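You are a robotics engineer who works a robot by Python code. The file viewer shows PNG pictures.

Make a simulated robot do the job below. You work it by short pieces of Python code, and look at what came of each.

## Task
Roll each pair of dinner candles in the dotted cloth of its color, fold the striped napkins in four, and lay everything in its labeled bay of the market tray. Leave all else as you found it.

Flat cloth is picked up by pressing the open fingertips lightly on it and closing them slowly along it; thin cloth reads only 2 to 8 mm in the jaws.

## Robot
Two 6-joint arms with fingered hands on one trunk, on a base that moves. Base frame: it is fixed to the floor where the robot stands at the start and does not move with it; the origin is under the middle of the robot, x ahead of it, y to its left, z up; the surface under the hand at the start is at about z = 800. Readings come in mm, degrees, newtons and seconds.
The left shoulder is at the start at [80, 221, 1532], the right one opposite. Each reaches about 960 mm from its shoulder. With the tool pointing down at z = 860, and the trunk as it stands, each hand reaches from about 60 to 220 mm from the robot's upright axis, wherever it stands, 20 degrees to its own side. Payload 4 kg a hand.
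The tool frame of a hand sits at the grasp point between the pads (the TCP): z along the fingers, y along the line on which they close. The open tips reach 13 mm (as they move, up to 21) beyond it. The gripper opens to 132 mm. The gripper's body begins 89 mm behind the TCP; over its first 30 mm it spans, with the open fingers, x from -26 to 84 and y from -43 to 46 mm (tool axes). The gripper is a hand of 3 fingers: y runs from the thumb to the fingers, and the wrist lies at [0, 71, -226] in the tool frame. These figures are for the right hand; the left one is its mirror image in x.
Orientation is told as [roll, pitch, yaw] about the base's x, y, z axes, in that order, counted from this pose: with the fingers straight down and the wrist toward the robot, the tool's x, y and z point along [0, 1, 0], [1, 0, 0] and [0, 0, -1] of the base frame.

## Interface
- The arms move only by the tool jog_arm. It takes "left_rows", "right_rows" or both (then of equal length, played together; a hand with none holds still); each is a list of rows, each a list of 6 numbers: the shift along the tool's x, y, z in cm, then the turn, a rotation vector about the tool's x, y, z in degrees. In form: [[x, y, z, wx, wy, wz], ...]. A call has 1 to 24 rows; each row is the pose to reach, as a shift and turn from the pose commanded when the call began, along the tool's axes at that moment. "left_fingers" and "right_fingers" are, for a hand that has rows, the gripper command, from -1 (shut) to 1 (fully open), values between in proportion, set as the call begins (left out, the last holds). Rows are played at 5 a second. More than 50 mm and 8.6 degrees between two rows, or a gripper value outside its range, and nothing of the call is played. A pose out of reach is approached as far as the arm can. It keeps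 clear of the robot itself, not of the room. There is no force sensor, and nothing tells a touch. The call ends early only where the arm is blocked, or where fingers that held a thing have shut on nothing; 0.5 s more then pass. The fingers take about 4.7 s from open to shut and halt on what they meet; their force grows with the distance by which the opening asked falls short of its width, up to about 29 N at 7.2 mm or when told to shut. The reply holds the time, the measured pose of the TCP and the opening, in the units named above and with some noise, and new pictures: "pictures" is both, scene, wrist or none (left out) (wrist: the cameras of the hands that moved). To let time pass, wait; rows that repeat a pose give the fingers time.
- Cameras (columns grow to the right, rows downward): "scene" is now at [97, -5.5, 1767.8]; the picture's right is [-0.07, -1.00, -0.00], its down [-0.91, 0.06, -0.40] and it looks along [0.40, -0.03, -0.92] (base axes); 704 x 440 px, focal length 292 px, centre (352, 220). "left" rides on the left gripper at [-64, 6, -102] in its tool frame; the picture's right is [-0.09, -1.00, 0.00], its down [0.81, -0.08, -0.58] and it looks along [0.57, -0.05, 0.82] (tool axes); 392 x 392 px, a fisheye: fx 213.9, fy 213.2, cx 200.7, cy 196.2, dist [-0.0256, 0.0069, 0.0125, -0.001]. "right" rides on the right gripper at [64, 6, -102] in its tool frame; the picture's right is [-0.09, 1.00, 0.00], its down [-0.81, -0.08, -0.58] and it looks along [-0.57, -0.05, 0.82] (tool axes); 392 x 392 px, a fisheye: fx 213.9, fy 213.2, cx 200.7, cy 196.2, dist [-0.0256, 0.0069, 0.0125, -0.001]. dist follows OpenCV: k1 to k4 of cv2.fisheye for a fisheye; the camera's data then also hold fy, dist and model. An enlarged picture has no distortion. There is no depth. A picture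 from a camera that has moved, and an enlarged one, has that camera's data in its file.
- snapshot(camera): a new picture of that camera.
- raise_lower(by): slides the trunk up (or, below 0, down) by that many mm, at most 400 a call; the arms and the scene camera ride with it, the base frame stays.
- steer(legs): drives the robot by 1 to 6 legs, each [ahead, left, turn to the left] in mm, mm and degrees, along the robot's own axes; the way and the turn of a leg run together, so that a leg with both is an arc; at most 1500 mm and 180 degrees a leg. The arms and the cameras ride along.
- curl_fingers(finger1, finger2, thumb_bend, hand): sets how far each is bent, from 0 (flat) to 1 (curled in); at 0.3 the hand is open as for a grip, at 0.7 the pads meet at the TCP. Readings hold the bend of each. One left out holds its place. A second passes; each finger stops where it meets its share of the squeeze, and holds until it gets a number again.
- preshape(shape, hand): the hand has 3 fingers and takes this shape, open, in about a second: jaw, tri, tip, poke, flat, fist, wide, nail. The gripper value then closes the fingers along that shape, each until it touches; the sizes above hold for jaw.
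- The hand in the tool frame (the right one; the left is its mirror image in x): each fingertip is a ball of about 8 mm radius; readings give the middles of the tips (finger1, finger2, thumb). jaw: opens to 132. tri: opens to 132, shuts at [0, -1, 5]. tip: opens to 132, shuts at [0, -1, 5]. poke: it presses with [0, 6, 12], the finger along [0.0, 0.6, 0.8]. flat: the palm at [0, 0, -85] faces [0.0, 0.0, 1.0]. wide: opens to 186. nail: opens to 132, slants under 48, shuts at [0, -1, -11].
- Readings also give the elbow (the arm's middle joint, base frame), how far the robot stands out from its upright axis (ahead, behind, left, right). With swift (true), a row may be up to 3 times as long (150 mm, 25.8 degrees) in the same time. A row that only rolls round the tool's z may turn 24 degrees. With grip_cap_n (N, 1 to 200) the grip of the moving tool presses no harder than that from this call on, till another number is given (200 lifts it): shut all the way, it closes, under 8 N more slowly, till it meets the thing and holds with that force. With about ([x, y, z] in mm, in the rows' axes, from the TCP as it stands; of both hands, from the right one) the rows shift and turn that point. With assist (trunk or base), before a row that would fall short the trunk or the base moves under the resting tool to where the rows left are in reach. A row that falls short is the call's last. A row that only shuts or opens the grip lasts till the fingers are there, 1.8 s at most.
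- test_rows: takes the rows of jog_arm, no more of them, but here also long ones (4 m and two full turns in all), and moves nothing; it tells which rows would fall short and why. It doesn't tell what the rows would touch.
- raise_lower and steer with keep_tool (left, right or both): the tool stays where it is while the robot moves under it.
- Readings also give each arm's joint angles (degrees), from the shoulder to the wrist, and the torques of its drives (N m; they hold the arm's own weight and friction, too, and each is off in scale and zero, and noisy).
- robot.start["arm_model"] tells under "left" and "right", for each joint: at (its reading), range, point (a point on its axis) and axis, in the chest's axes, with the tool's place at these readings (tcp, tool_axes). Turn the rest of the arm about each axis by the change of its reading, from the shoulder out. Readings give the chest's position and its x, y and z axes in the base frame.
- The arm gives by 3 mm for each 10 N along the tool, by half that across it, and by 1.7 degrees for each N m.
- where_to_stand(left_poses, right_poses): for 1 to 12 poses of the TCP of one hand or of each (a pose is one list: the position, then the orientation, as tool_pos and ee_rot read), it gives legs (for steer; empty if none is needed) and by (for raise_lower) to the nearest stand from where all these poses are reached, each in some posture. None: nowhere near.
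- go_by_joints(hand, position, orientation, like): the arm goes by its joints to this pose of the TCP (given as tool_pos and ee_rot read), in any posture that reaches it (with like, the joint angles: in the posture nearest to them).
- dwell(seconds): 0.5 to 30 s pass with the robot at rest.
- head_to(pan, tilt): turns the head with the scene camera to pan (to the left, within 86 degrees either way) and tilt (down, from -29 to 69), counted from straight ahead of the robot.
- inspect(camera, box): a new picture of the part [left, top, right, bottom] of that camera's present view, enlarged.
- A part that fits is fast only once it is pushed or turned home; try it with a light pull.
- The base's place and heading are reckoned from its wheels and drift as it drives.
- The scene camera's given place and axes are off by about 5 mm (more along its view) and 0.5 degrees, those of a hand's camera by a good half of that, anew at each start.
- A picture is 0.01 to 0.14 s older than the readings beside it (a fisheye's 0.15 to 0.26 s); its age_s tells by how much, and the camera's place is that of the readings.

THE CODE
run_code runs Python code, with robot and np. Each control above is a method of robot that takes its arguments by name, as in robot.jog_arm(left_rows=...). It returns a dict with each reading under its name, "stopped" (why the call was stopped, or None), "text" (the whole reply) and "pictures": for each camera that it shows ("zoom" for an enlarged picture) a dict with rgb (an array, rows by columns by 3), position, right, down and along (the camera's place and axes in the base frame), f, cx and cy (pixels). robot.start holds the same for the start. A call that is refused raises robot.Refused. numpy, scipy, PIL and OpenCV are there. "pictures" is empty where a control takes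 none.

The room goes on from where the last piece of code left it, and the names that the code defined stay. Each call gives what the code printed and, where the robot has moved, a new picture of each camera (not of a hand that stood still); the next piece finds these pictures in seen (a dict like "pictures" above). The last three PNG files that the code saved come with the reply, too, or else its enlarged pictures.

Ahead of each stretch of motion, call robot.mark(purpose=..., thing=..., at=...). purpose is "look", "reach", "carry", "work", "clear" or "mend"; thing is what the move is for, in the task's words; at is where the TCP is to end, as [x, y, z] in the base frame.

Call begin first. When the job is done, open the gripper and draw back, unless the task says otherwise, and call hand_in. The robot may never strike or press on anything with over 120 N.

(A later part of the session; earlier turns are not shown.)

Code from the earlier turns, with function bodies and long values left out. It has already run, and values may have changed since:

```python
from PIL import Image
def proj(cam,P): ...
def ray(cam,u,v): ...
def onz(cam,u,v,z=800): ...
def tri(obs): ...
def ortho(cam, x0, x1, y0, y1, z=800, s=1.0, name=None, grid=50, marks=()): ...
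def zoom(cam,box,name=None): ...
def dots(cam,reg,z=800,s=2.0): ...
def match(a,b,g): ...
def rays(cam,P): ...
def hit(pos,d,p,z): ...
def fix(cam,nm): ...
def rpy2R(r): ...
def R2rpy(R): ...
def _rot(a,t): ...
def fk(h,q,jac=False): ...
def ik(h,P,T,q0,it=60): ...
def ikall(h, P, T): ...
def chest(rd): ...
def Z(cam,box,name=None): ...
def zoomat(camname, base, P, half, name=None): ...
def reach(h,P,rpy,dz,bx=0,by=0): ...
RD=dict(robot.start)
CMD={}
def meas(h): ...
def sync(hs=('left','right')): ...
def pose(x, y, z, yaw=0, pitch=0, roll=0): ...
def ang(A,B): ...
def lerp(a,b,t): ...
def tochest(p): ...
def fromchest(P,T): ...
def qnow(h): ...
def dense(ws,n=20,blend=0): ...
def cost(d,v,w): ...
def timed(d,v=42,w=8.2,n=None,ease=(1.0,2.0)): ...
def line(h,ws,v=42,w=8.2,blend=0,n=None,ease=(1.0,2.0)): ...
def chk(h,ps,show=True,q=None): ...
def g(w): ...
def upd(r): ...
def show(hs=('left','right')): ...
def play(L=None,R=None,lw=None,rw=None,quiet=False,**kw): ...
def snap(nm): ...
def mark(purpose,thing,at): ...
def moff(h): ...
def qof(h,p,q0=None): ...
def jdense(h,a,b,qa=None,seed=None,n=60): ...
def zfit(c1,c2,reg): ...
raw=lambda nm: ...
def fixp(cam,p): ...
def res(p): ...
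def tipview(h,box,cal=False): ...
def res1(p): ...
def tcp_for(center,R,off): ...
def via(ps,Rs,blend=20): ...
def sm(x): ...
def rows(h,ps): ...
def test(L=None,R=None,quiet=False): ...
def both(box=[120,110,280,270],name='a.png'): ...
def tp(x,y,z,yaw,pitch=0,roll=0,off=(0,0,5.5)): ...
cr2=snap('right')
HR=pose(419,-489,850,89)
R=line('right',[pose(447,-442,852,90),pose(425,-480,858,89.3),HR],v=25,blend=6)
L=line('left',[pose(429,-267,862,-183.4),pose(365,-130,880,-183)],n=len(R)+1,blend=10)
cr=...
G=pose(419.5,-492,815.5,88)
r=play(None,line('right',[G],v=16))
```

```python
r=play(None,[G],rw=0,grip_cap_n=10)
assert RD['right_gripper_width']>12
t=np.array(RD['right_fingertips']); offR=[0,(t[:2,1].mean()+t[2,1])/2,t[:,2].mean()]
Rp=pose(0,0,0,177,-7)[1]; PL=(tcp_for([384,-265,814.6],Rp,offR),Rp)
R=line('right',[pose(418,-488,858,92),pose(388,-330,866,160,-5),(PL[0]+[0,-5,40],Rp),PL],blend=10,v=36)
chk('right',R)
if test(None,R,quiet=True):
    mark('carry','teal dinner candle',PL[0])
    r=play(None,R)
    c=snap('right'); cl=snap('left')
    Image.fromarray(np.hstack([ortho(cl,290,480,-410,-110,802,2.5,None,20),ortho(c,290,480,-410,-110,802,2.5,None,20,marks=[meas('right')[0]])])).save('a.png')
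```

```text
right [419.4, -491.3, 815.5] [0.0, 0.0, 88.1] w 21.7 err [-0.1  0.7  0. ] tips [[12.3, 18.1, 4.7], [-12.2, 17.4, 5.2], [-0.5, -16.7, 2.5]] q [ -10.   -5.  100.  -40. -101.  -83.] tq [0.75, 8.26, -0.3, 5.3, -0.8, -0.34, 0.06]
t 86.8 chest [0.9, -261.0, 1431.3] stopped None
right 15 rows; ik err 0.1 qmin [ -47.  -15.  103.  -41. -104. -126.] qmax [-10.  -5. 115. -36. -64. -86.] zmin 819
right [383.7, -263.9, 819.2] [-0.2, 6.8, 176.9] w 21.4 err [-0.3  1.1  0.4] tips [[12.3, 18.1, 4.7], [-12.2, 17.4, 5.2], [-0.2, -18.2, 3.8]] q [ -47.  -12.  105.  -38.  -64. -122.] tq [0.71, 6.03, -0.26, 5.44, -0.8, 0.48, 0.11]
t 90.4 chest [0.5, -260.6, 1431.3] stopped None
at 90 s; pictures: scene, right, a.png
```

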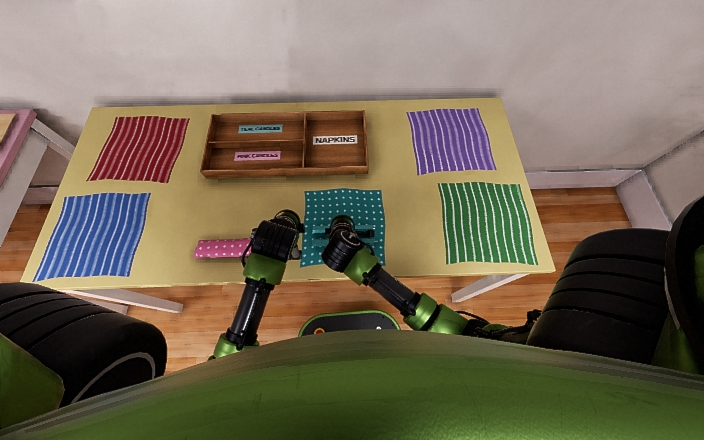

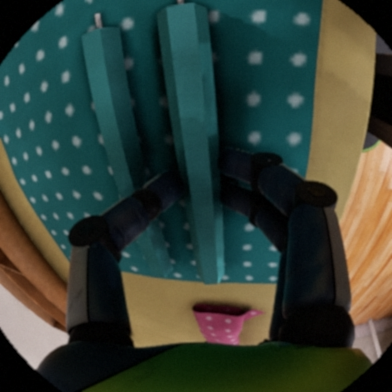

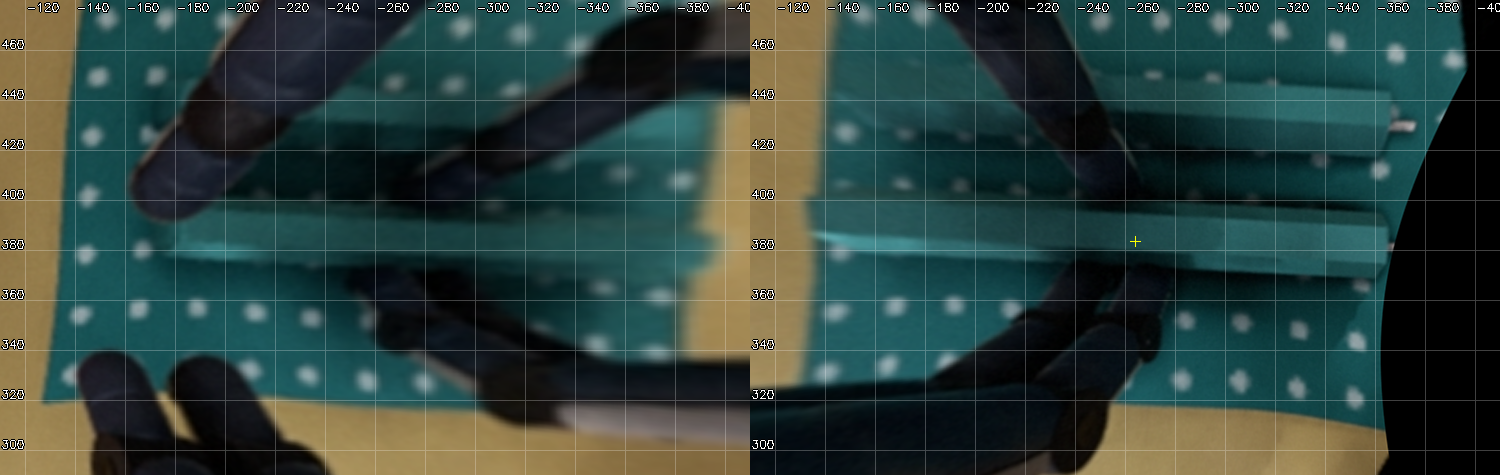

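```python
P0,Rq=CMD['right']
mark('clear','teal dinner candle',P0+[0,0,40])
r=play(None,[CMD['right']],rw=30,quiet=True)
HL=pose(342,-172,842,-181,1.5); HR=pose(331,-342,842,173,1.5)
R=line('right',[(P0+[-3,0,36],Rq),pose(340,-330,858,174,0),HR],blend=8,v=30)
L=line('left',[HL],n=len(R),ease=(4,2))
chk('left',L); chk('right',R)
def maps(x0,x1,y0,y1,z=802,s=2.5,name='a.png',cams=('left','right')):
    ims=[ortho(snap(h),x0,x1,y0,y1,z,s,None,20,marks=[meas('left')[0],meas('right')[0]]) for h in cams]
    Image.fromarray(np.hstack(ims)).save(name)
if test(L,R,quiet=True):
    mark('reach','teal dotted cloth',HL[0])
    r=play(L,R,lw=21)
    maps(290,470,-410,-110); zs=Z('scene',[285,175,415,280],'b.png')
```

```text
left 6 rows; ik err 0.1 qmin [ -34.  -23.  119.  -22.  -65. -159.] qmax [ -22.  -22.  125.  -14.  -64. -144.] zmin 842
right 6 rows; ik err 0.1 qmin [ -47.  -22.  107.  -37.  -71. -132.] qmax [ -38.  -12.  119.  -28.  -66. -123.] zmin 833
left [341.9, -170.8, 841.7] [-0.2, -1.5, 179.0] w 20.2 err [-0.1  1.2 -0.3] tips [[-12.8, 17.8, 5.5], [12.5, 18.0, 4.8], [0.1, -20.3, 3.8]] q [ -33.  -22.  119.  -22.  -64. -144.] tq [0.19, 2.92, 0.96, 5.66, -0.25, 0.58, 0.06]
right [330.5, -341.4, 842.0] [0.1, -1.3, 172.9] w 29.0 err [-0.5  0.6  0. ] tips [[12.3, 22.0, 5.9], [-11.9, 22.6, 4.7], [0.4, -23.7, 3.7]] q [ -39.  -22.  118.  -29.  -70. -131.] tq [0.84, 3.11, -0.14, 5.3, -0.6, 0.19, 0.11]
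t 93.3 chest [0.2, -261.1, 1431.3] stopped None
at 93 s; pictures: scene, right, left, a.png, b.png
```

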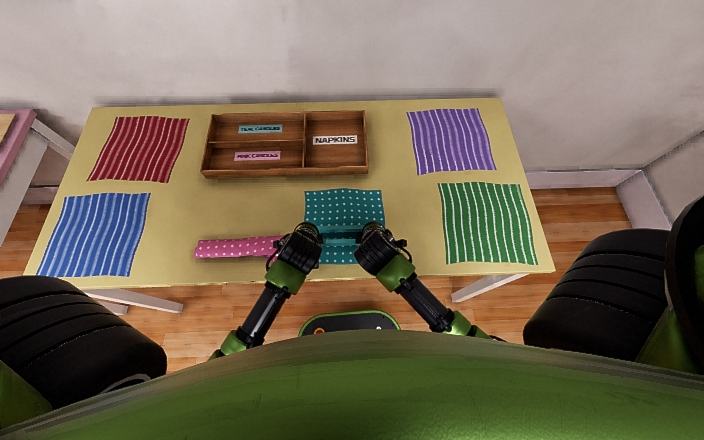

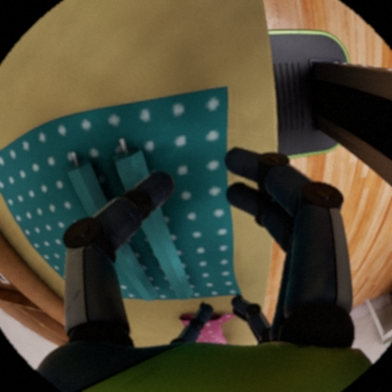

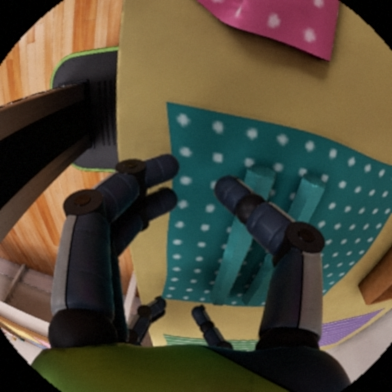

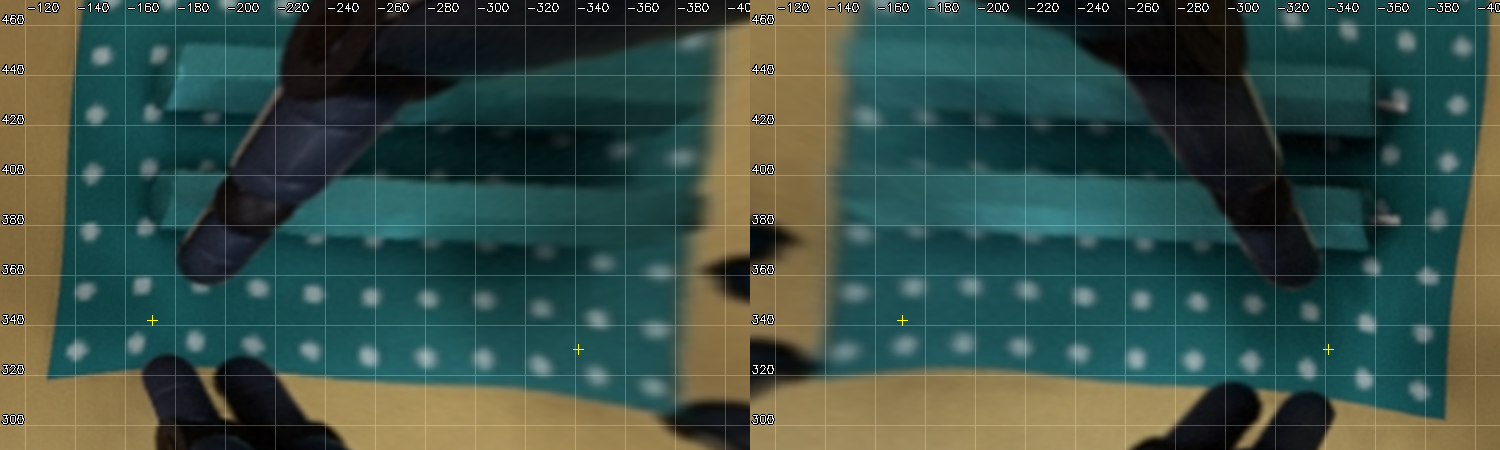

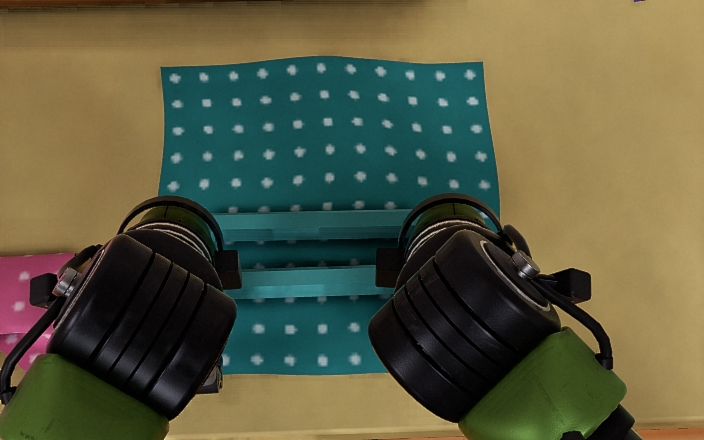

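```python
GL=pose(342,-172,813,-181,1.5); GR=pose(330.5,-342,813,173,1.5)
L=line('left',[GL],v=14,ease=(.5,2)); R=line('right',[GR],n=len(L),ease=(.5,2))
mark('reach','teal dotted cloth',GL[0])
r=play(L,R,rw=21)
mark('work','teal dotted cloth',GL[0])
r=play([GL],[GR],lw=0,rw=0,grip_cap_n=200)
both(name='b.png'); maps(290,470,-410,-110,822)
```

```text
left [342.3, -171.0, 815.4] [-0.1, -1.3, 179.0] w 20.5 err [0.3 1.  2.4] tips [[-12.8, 17.8, 5.5], [12.5, 18.0, 4.8], [0.5, -19.6, 3.3]] q [ -33.  -22.  114.  -23.  -60. -142.] tq [0.54, -0.75, 1.25, 3.98, 0.15, 0.12, 0.01]
right [329.9, -341.1, 814.8] [0.2, -1.2, 172.9] w 21.8 err [-0.6  0.9  1.8] tips [[12.0, 17.2, 5.4], [-11.7, 18.6, 5.1], [0.2, -18.2, 3.0]] q [ -39.  -22.  114.  -30.  -66. -128.] tq [0.37, 1.87, -0.3, 4.26, -0.35, 0.27, 0.18]
t 94.4 chest [-0.6, -261.0, 1431.6] stopped None
left [342.1, -171.6, 815.4] [-0.1, -1.4, 178.9] w 0.0 err [0.1 0.4 2.4] tips [[-11.3, 0.1, 5.3], [11.8, 0.8, 4.6], [-0.2, -2.9, 2.4]] q [ -33.  -22.  114.  -23.  -60. -142.] tq [0.16, -0.28, 1.07, 3.5, -0.22, 0.02, -0.12]
right [330.4, -340.3, 814.9] [0.0, -1.2, 173.0] w 0.0 err [-0.1  1.7  1.9] tips [[12.0, -0.2, 3.5], [-11.8, 1.3, 6.0], [0.9, -1.2, 2.1]] q [ -39.  -22.  114.  -30.  -66. -128.] tq [1.03, 1.5, -0.23, 4.17, -0.72, -0.24, -0.08]
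t 96.7 chest [-0.6, -261.0, 1431.4] stopped None
at 97 s; pictures: scene, right, left, b.png, a.png
```

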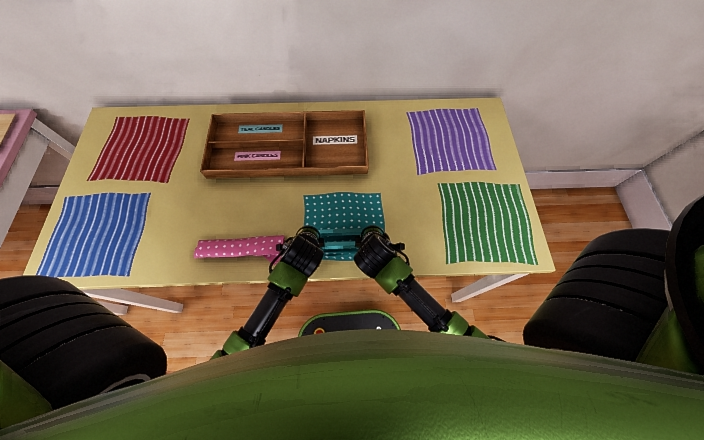

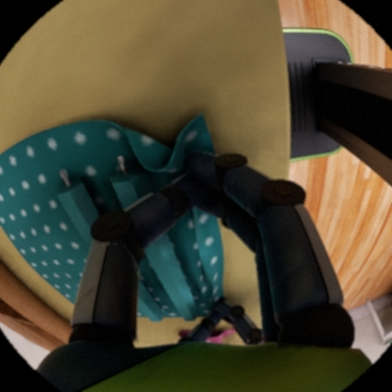

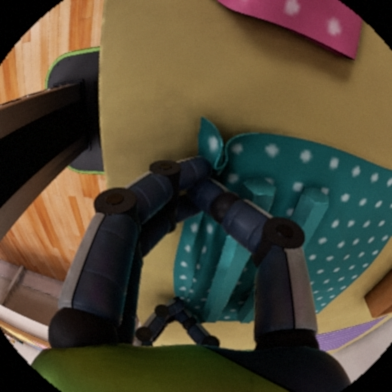

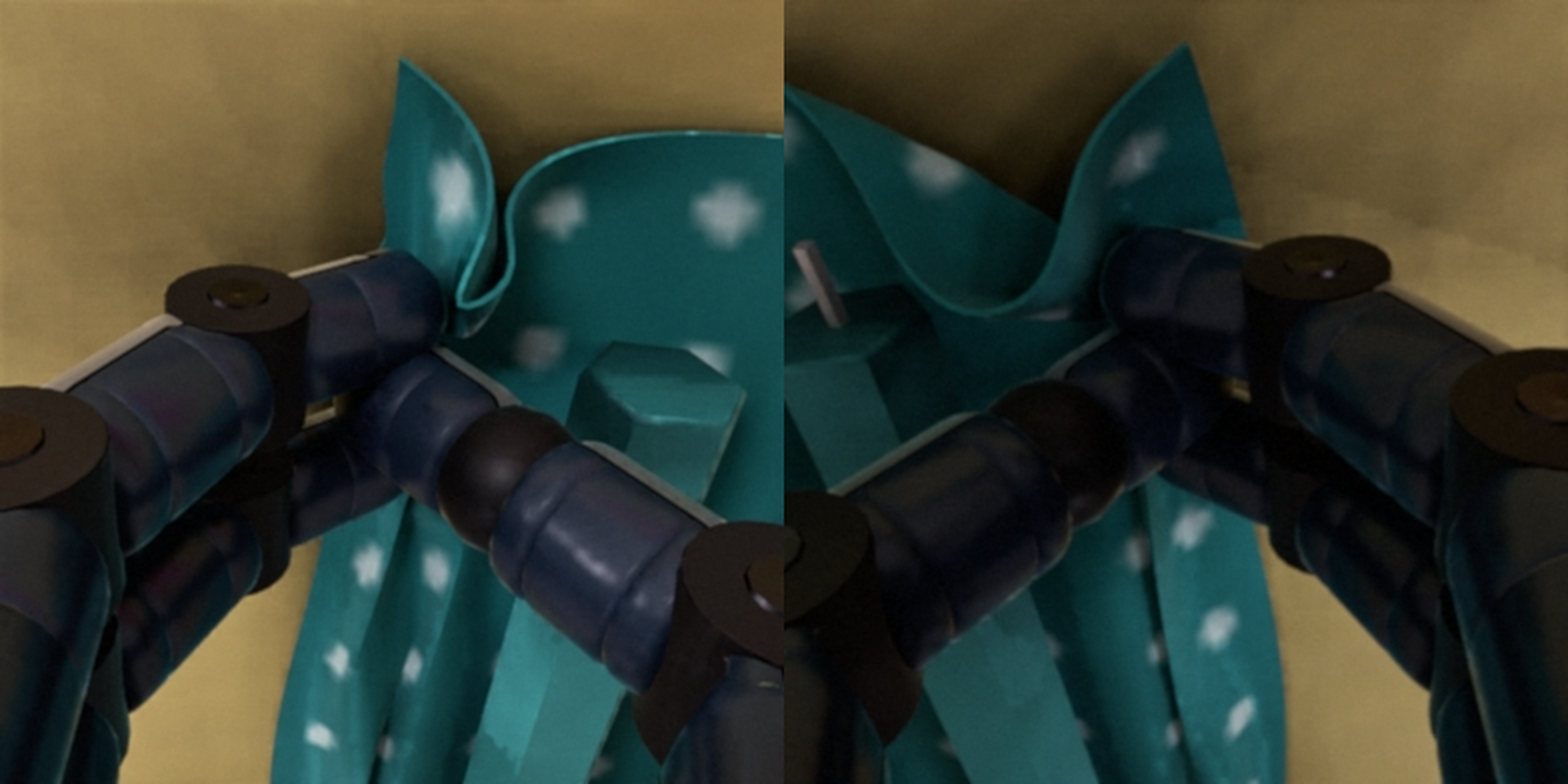

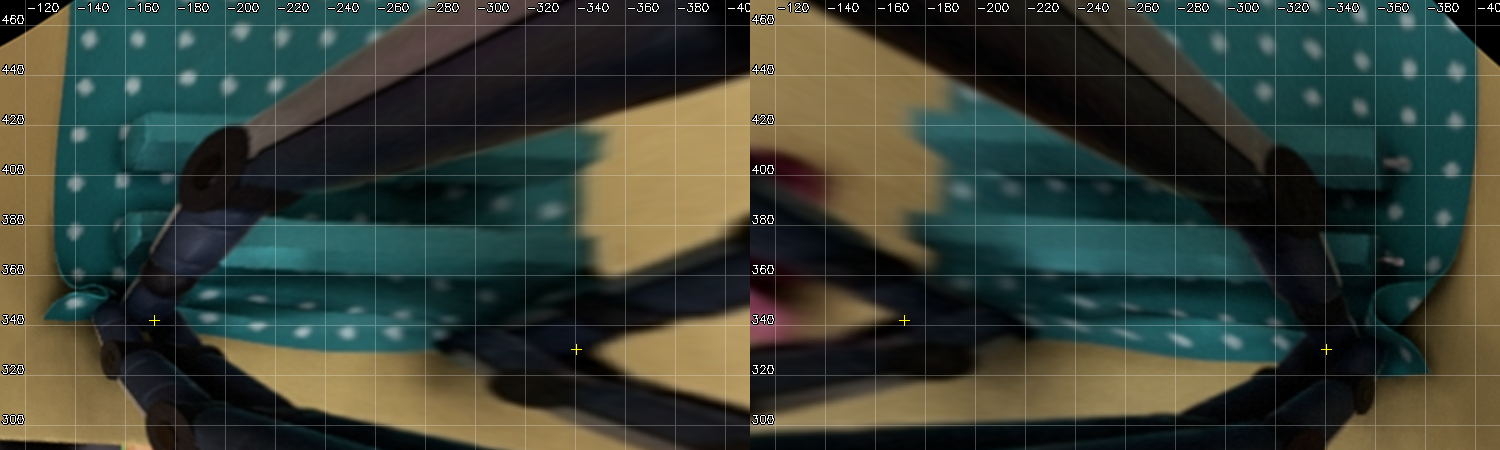

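```python
L=line('left',[tp(345,-172,822,-181,3),tp(353,-172,833,-181,8)],v=9,blend=3)
R=line('right',[tp(334,-342,822,173.5,3),tp(343,-342,834,174.5,8)],n=len(L),blend=3)
mark('work','teal dotted cloth',L[-1][0])
r=play(L,R); both(name='b.png');
```

```text
left [353.6, -171.0, 838.5] [0.2, -8.1, 178.9] w 0.0 err [-0.2  1.   0.1] tips [[-11.8, -4.2, 3.9], [11.1, -2.2, 4.4], [0.5, 0.3, 0.9]] q [ -29.  -17.  115.  -15.  -70. -150.] tq [1.56, 2.83, 0.82, 6.49, -0.26, 0.36, -0.06]
right [343.4, -341.1, 839.4] [1.1, -8.2, 174.6] w 0.0 err [-0.4  0.9 -0. ] tips [[12.0, -0.2, 3.5], [-12.0, 0.2, 4.9], [-1.0, -0.1, 1.4]] q [ -33.  -17.  115.  -21.  -74. -140.] tq [0.98, 4.85, -0.19, 5.32, -0.42, -0.03, -0.02]
t 98.1 chest [0.8, -261.0, 1431.3] stopped None
at 98 s; pictures: scene, right, left, b.png
```

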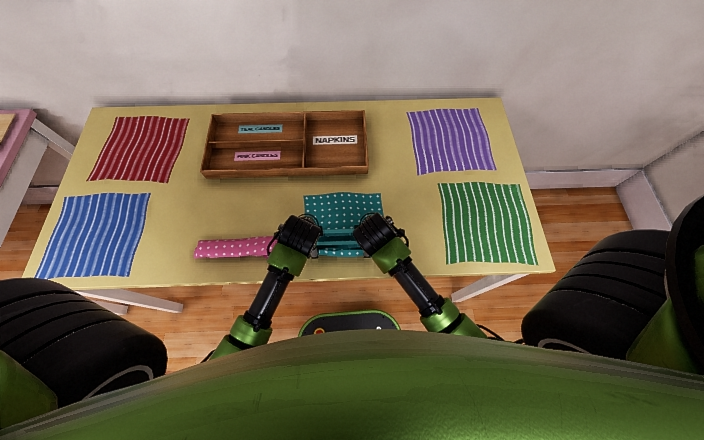

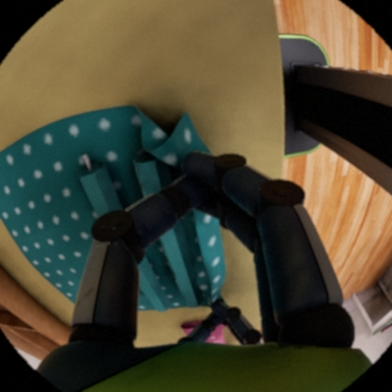

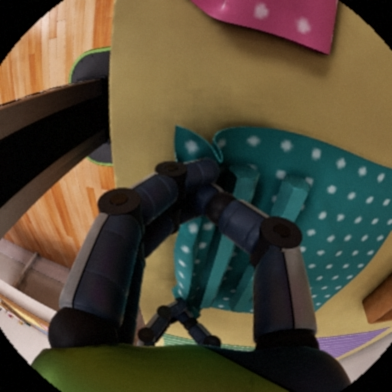

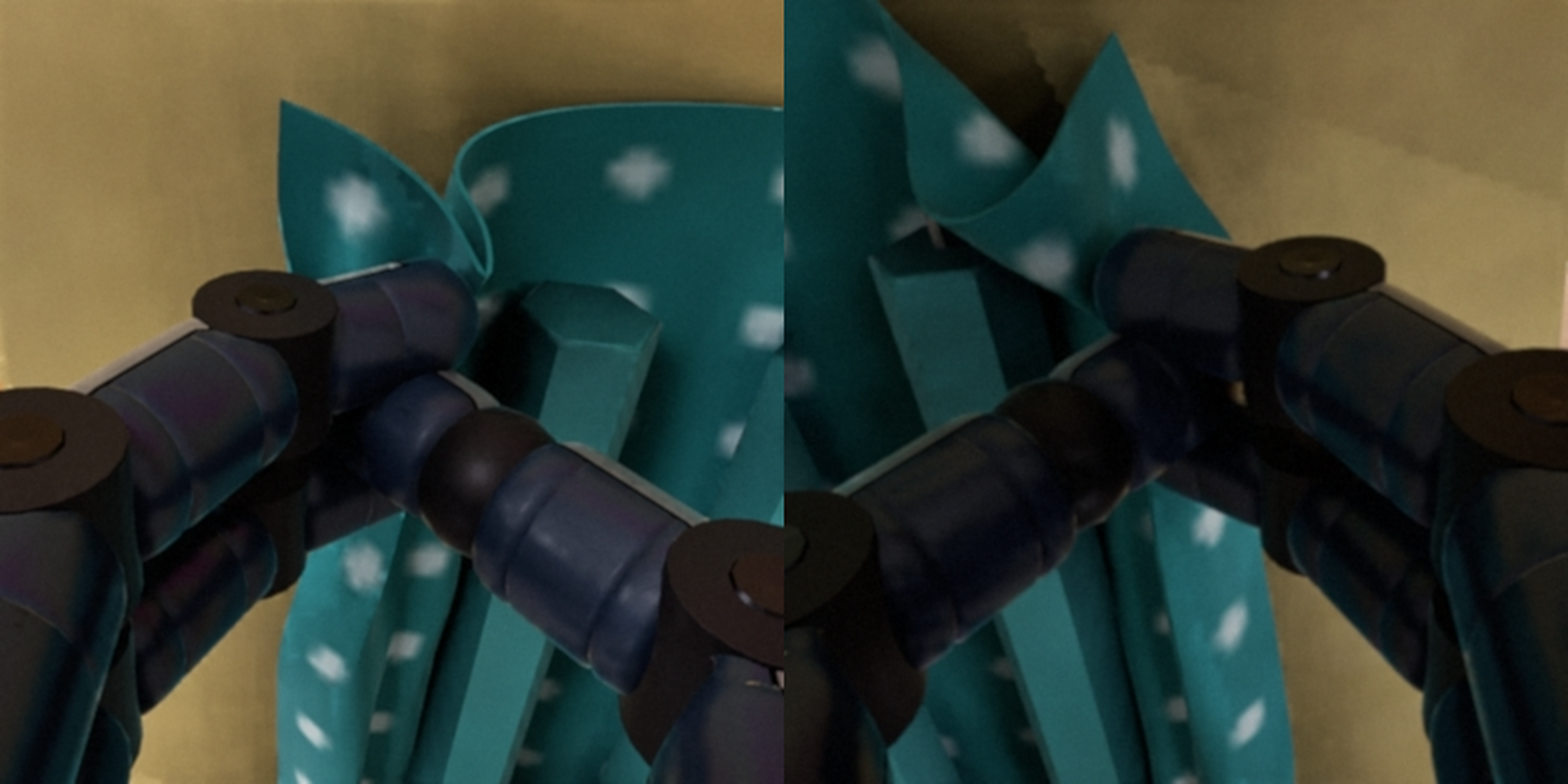

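```python
W=[(368,840,15),(394,842,26),(418,840,35)]
L=line('left',[tp(x,-174,z,-181.5,p,off=(0,0,4)) for x,z,p in W],v=11,w=4,blend=4)
R=line('right',[tp(x-7+(x-368)/50*4,-343,z+1,175+(x-368)/50*2,p,off=(0,0,4)) for x,z,p in W],n=len(L),blend=4)
chk('left',L); chk('right',R)
if test(L,R,quiet=True):
    mark('work','teal dotted cloth',L[-1][0])
    r=play(L,R,grip_cap_n=18)
    both([80,60,320,300],'b.png'); zs=Z('scene',[290,185,400,260],'c.png'); maps(340,500,-410,-110,812)
```

```text
left 9 rows; ik err 0.1 qmin [ -28.  -16.   89.  -14.  -92. -163.] qmax [ -18.    8.  115.   -1.  -72. -152.] zmin 840
right 9 rows; ik err 0.1 qmin [ -31.  -16.   89.  -19.  -93. -159.] qmax [ -19.    8.  115.   -3.  -75. -143.] zmin 841
left [420.3, -172.7, 843.6] [1.1, -35.0, 178.1] w 0.0 err [0.  1.3 0.3] tips [[-12.4, 0.8, 3.7], [12.2, 2.7, 4.1], [0.1, -2.1, 0.8]] q [ -18.    7.   90.   -1.  -92. -164.] tq [0.69, 11.89, 1.44, 7.47, -0.1, 0.05, 0.08]
right [416.8, -342.3, 844.8] [2.3, -35.0, 176.4] w 0.0 err [-0.5  0.7  0.5] tips [[12.0, 2.8, 5.1], [-11.8, 4.0, 4.6], [0.8, -2.7, 2.8]] q [ -20.    8.   90.   -4.  -93. -159.] tq [1.11, 12.97, -0.17, 5.27, -0.1, -0.3, 0.05]
t 100.5 chest [2.1, -260.9, 1431.3] stopped None
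at 101 s; pictures: scene, right, left, b.png, c.png, a.png
```

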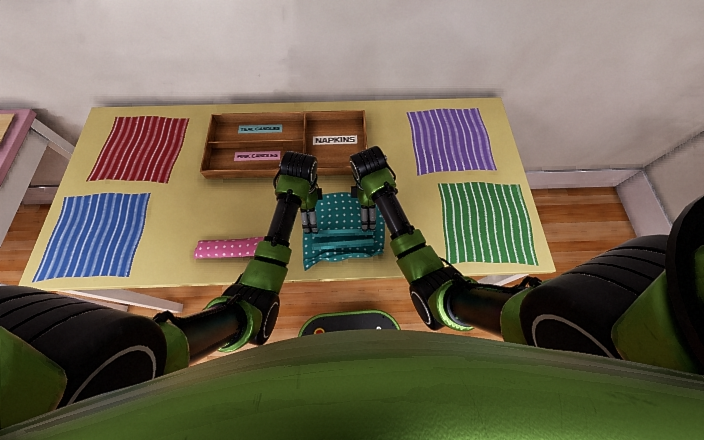

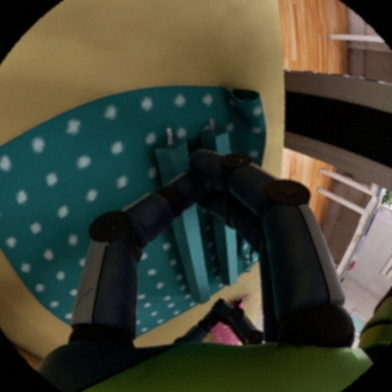

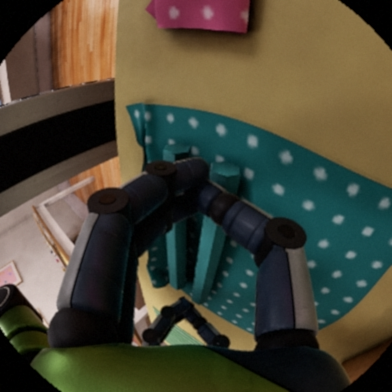

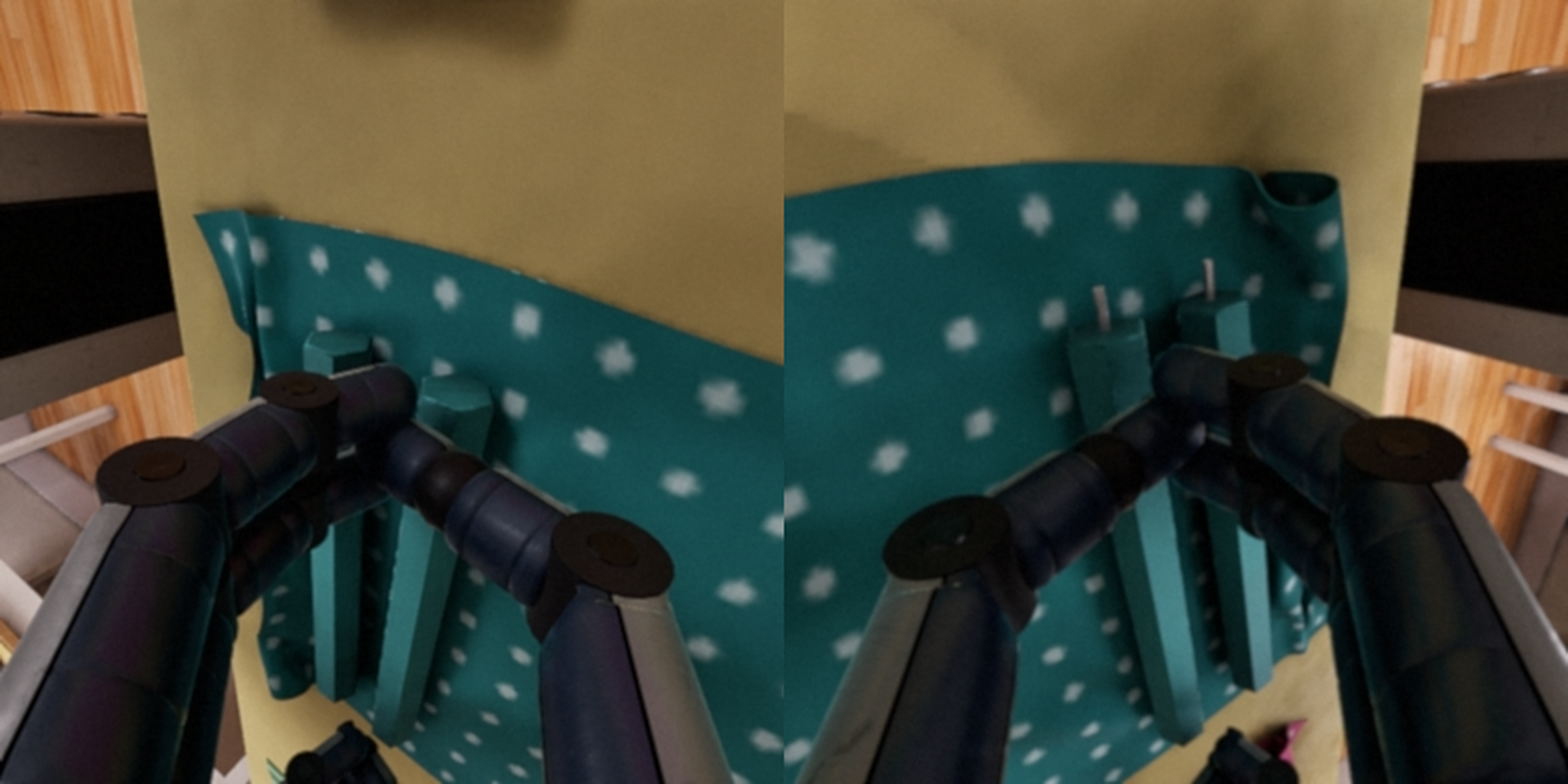

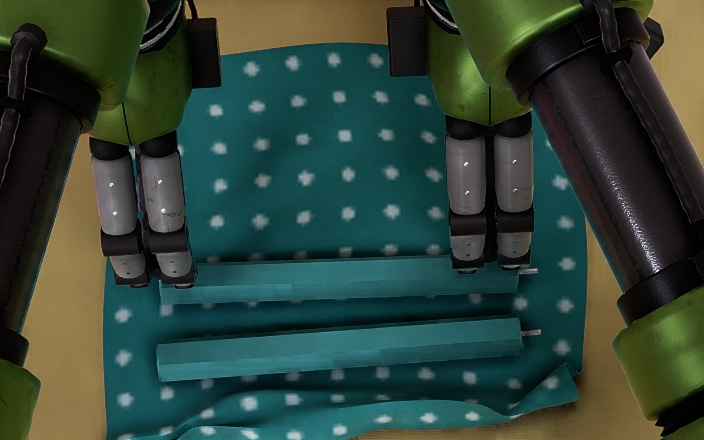

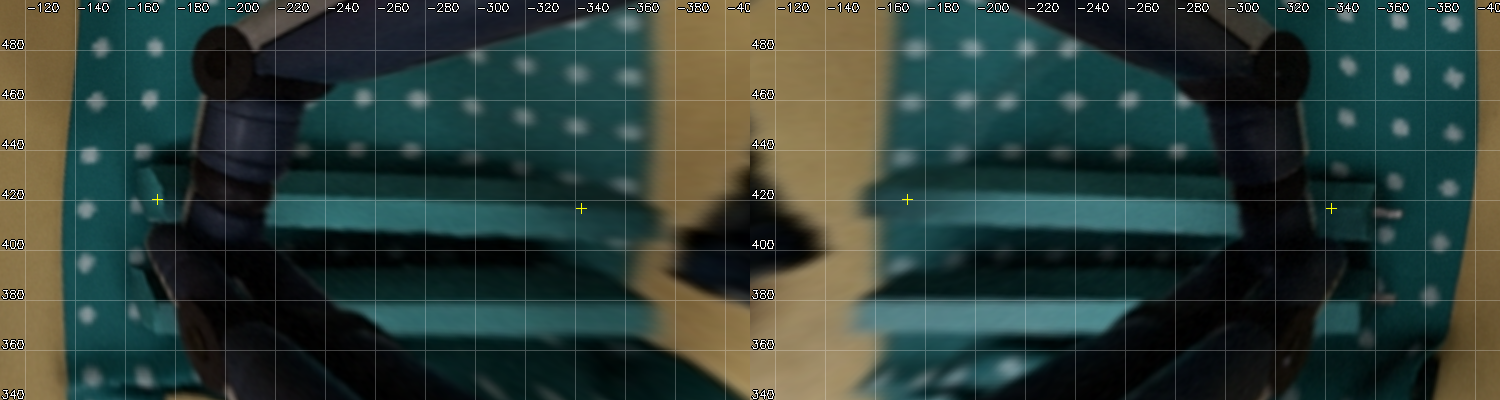

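```python
zs=Z('scene',[292,215,392,278],'b.png'); ortho(zs,290,450,-410,-110,804,4.5,'a.png',20);
```

```text
at 101 s; pictures: b.png, a.png
```

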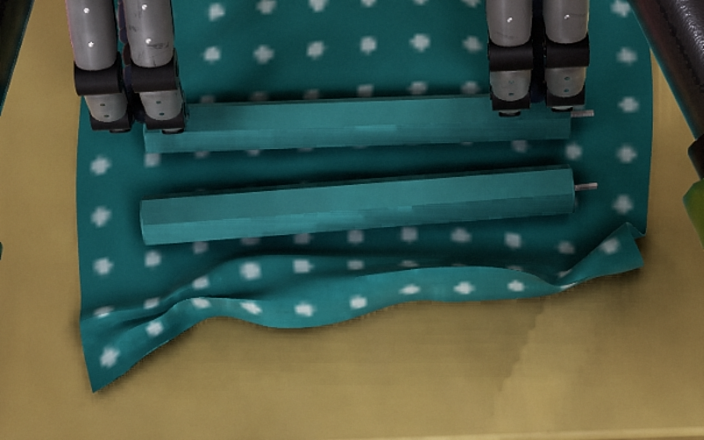

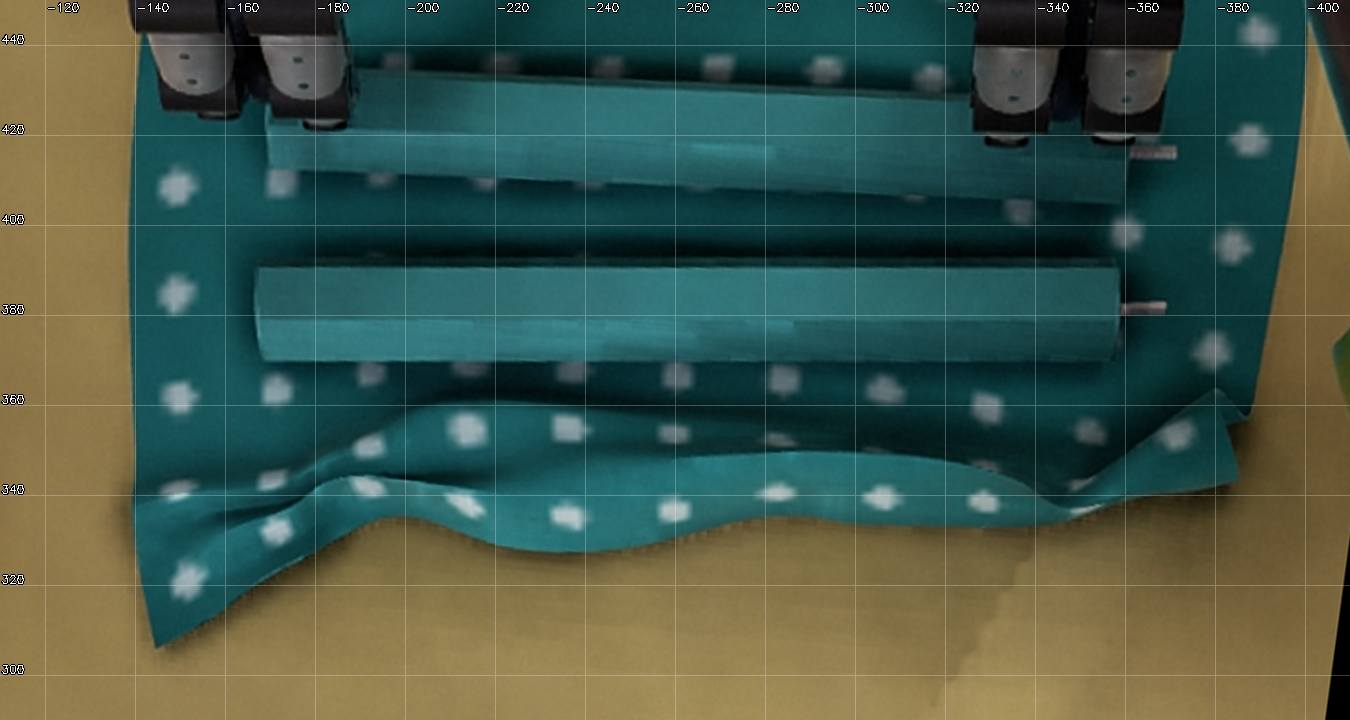

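```python
HL=pose(338,-190,846,-181,0); HR=pose(337,-326,846,179,0)
L=line('left',[pose(385,-180,856,-181,18),HL],v=25,w=8,blend=8); R=line('right',[pose(382,-335,856,178,18),HR],n=len(L),blend=8)
chk('left',L); chk('right',R)
if test(L,R,quiet=True):
    mark('mend','teal dotted cloth',HL[0])
    r=play(L,R,lw=24,rw=24)
    both([110,90,290,270],'b.png'); maps(290,420,-410,-110,806)
```

```text
left 6 rows; ik err 0.1 qmin [ -39.  -22.   95.  -25.  -91. -162.] qmax [ -19.    4.  119.   -2.  -66. -138.] zmin 846
right 6 rows; ik err 0.1 qmin [ -40.  -21.   95.  -27.  -92. -158.] qmax [ -21.    5.  119.   -5.  -67. -135.] zmin 846
left [337.8, -189.1, 846.3] [0.1, 0.0, 179.1] w 23.4 err [-0.2  0.9  0.3] tips [[-11.8, 20.4, 5.1], [12.1, 20.2, 5.5], [-0.6, -21.1, 3.7]] q [ -38.  -22.  119.  -26.  -65. -138.] tq [0.58, 1.95, 0.85, 6.14, -0.29, 0.51, -0.21]
right [336.9, -325.0, 846.7] [0.0, -0.1, 179.1] w 25.2 err [-0.1  1.   0.7] tips [[12.6, 20.4, 4.9], [-12.0, 19.9, 4.5], [0.2, -20.9, 4.4]] q [ -40.  -21.  118.  -27.  -67. -135.] tq [1.19, 3.59, -0.38, 5.77, -0.42, 0.23, 0.02]
t 102.6 chest [0.6, -260.9, 1431.4] stopped None
at 103 s; pictures: scene, right, left, b.png, a.png
```

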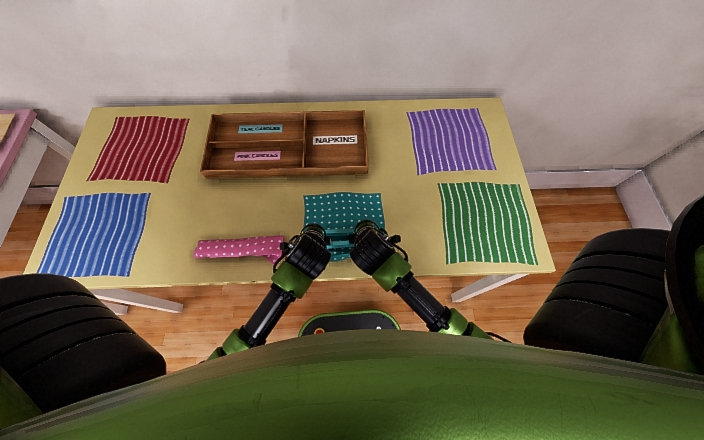

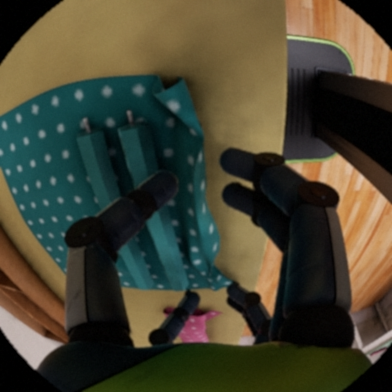

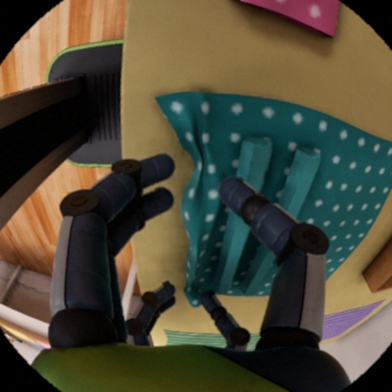

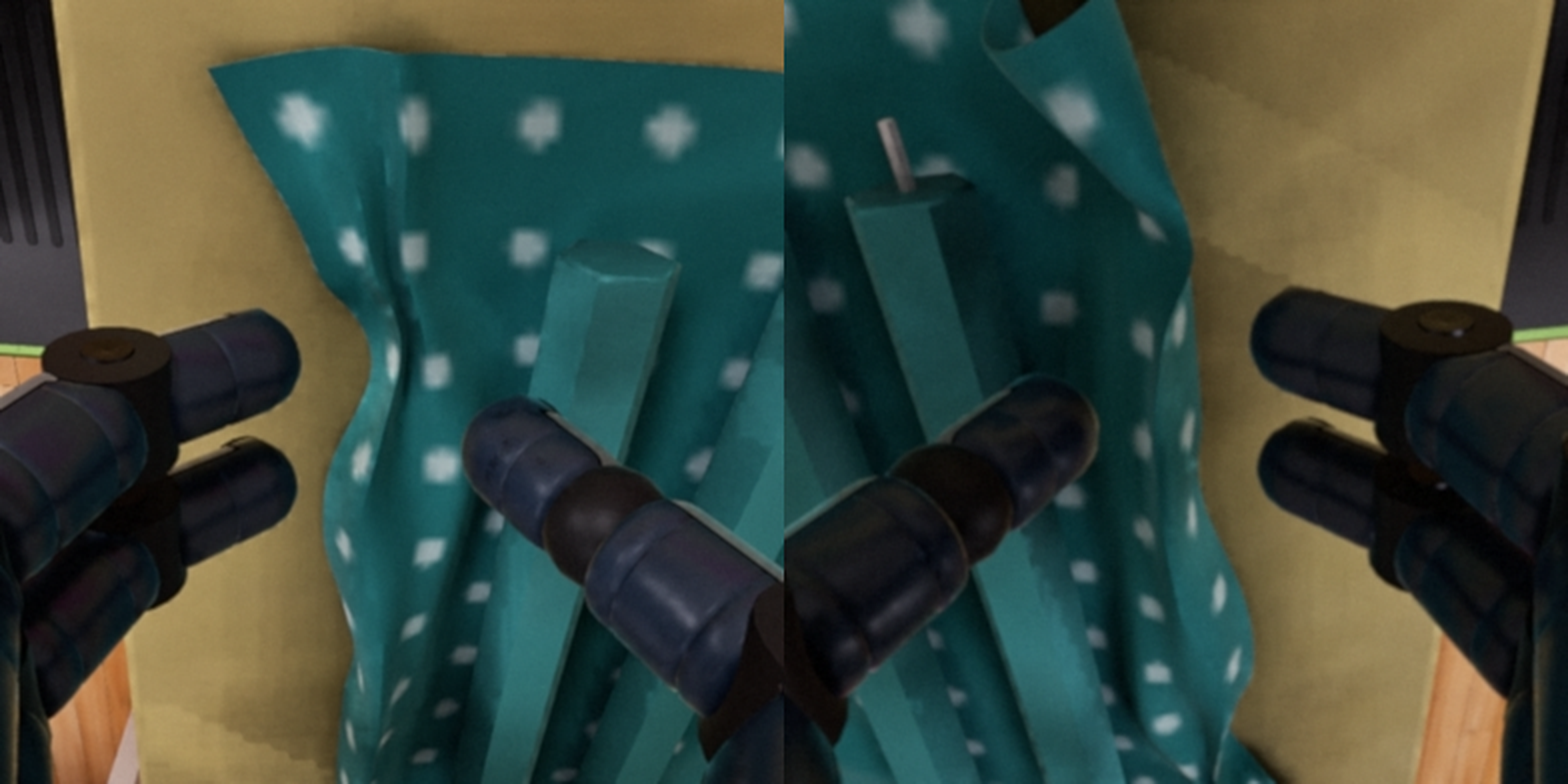

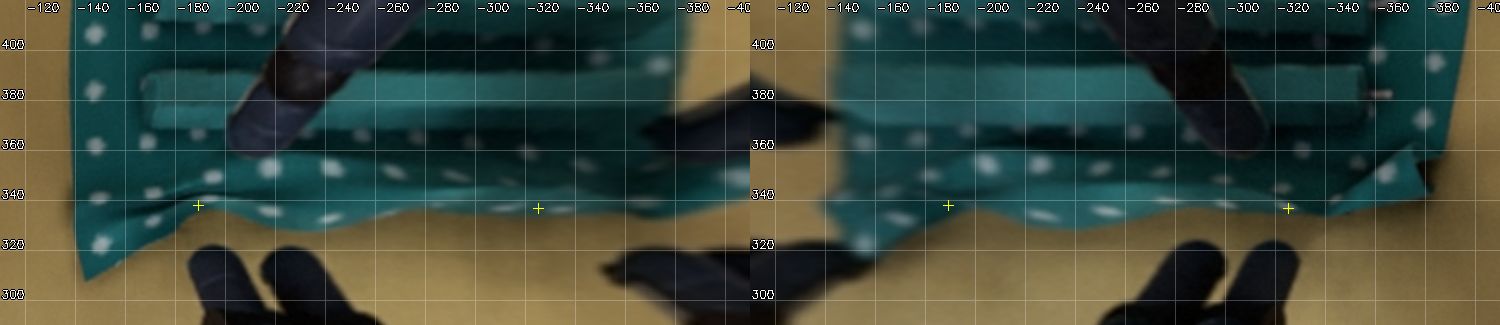

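```python
GL=pose(336,-171,812.5,-181,2.5); GR=pose(334,-326,812.5,179,2.5)
L=line('left',[pose(336,-173,832,-181,2),GL],v=14,ease=(.5,2),blend=3); R=line('right',[GR],n=len(L),ease=(.5,2))
mark('mend','teal dotted cloth',GL[0])
r=play(L,R); both(name='b.png')
r=play([GL],[GR],lw=0,rw=0,grip_cap_n=15)
both(name='c.png'); maps(290,470,-410,-110,822)
```

```text
left [336.7, -170.2, 815.1] [0.1, -2.0, 179.1] w 23.8 err [0.7 0.8 2.6] tips [[-11.8, 20.4, 5.1], [12.2, 19.7, 5.0], [0.2, -19.6, 2.9]] q [ -33.  -23.  114.  -22.  -60. -142.] tq [-0.09, -0.31, 1.19, 4.07, 0.13, 0.18, 0.02]
right [334.6, -324.4, 815.5] [-0.1, -2.0, 179.0] w 24.7 err [0.6 1.6 3. ] tips [[12.6, 20.4, 4.9], [-12.0, 19.9, 4.5], [0.2, -20.9, 4.4]] q [ -39.  -20.  113.  -26.  -64. -134.] tq [0.98, 1.22, -0.28, 3.78, 0.24, -0.22, 0.04]
t 104.2 chest [-0.7, -260.9, 1431.6] stopped None
left [337.2, -170.8, 815.6] [0.1, -2.1, 179.1] w 0.0 err [1.2 0.2 3.1] tips [[-12.1, 3.0, 5.5], [12.5, 4.5, 5.9], [-0.8, -7.0, 4.4]] q [ -33.  -23.  114.  -22.  -60. -142.] tq [0.21, -0.56, 0.71, 3.91, 0.17, -0.04, 0.1]
right [335.1, -324.4, 815.7] [-0.2, -2.1, 179.1] w 0.0 err [1.1 1.6 3.2] tips [[11.8, 3.8, 6.8], [-11.6, 3.9, 6.6], [-0.5, -7.4, 3.8]] q [ -39.  -20.  113.  -26.  -64. -134.] tq [0.72, 1.56, -0.12, 3.66, 0.07, -0.62, -0.03]
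t 106.1 chest [-0.2, -261.0, 1431.4] stopped None
at 106 s; pictures: scene, right, left, b.png, c.png, a.png
```

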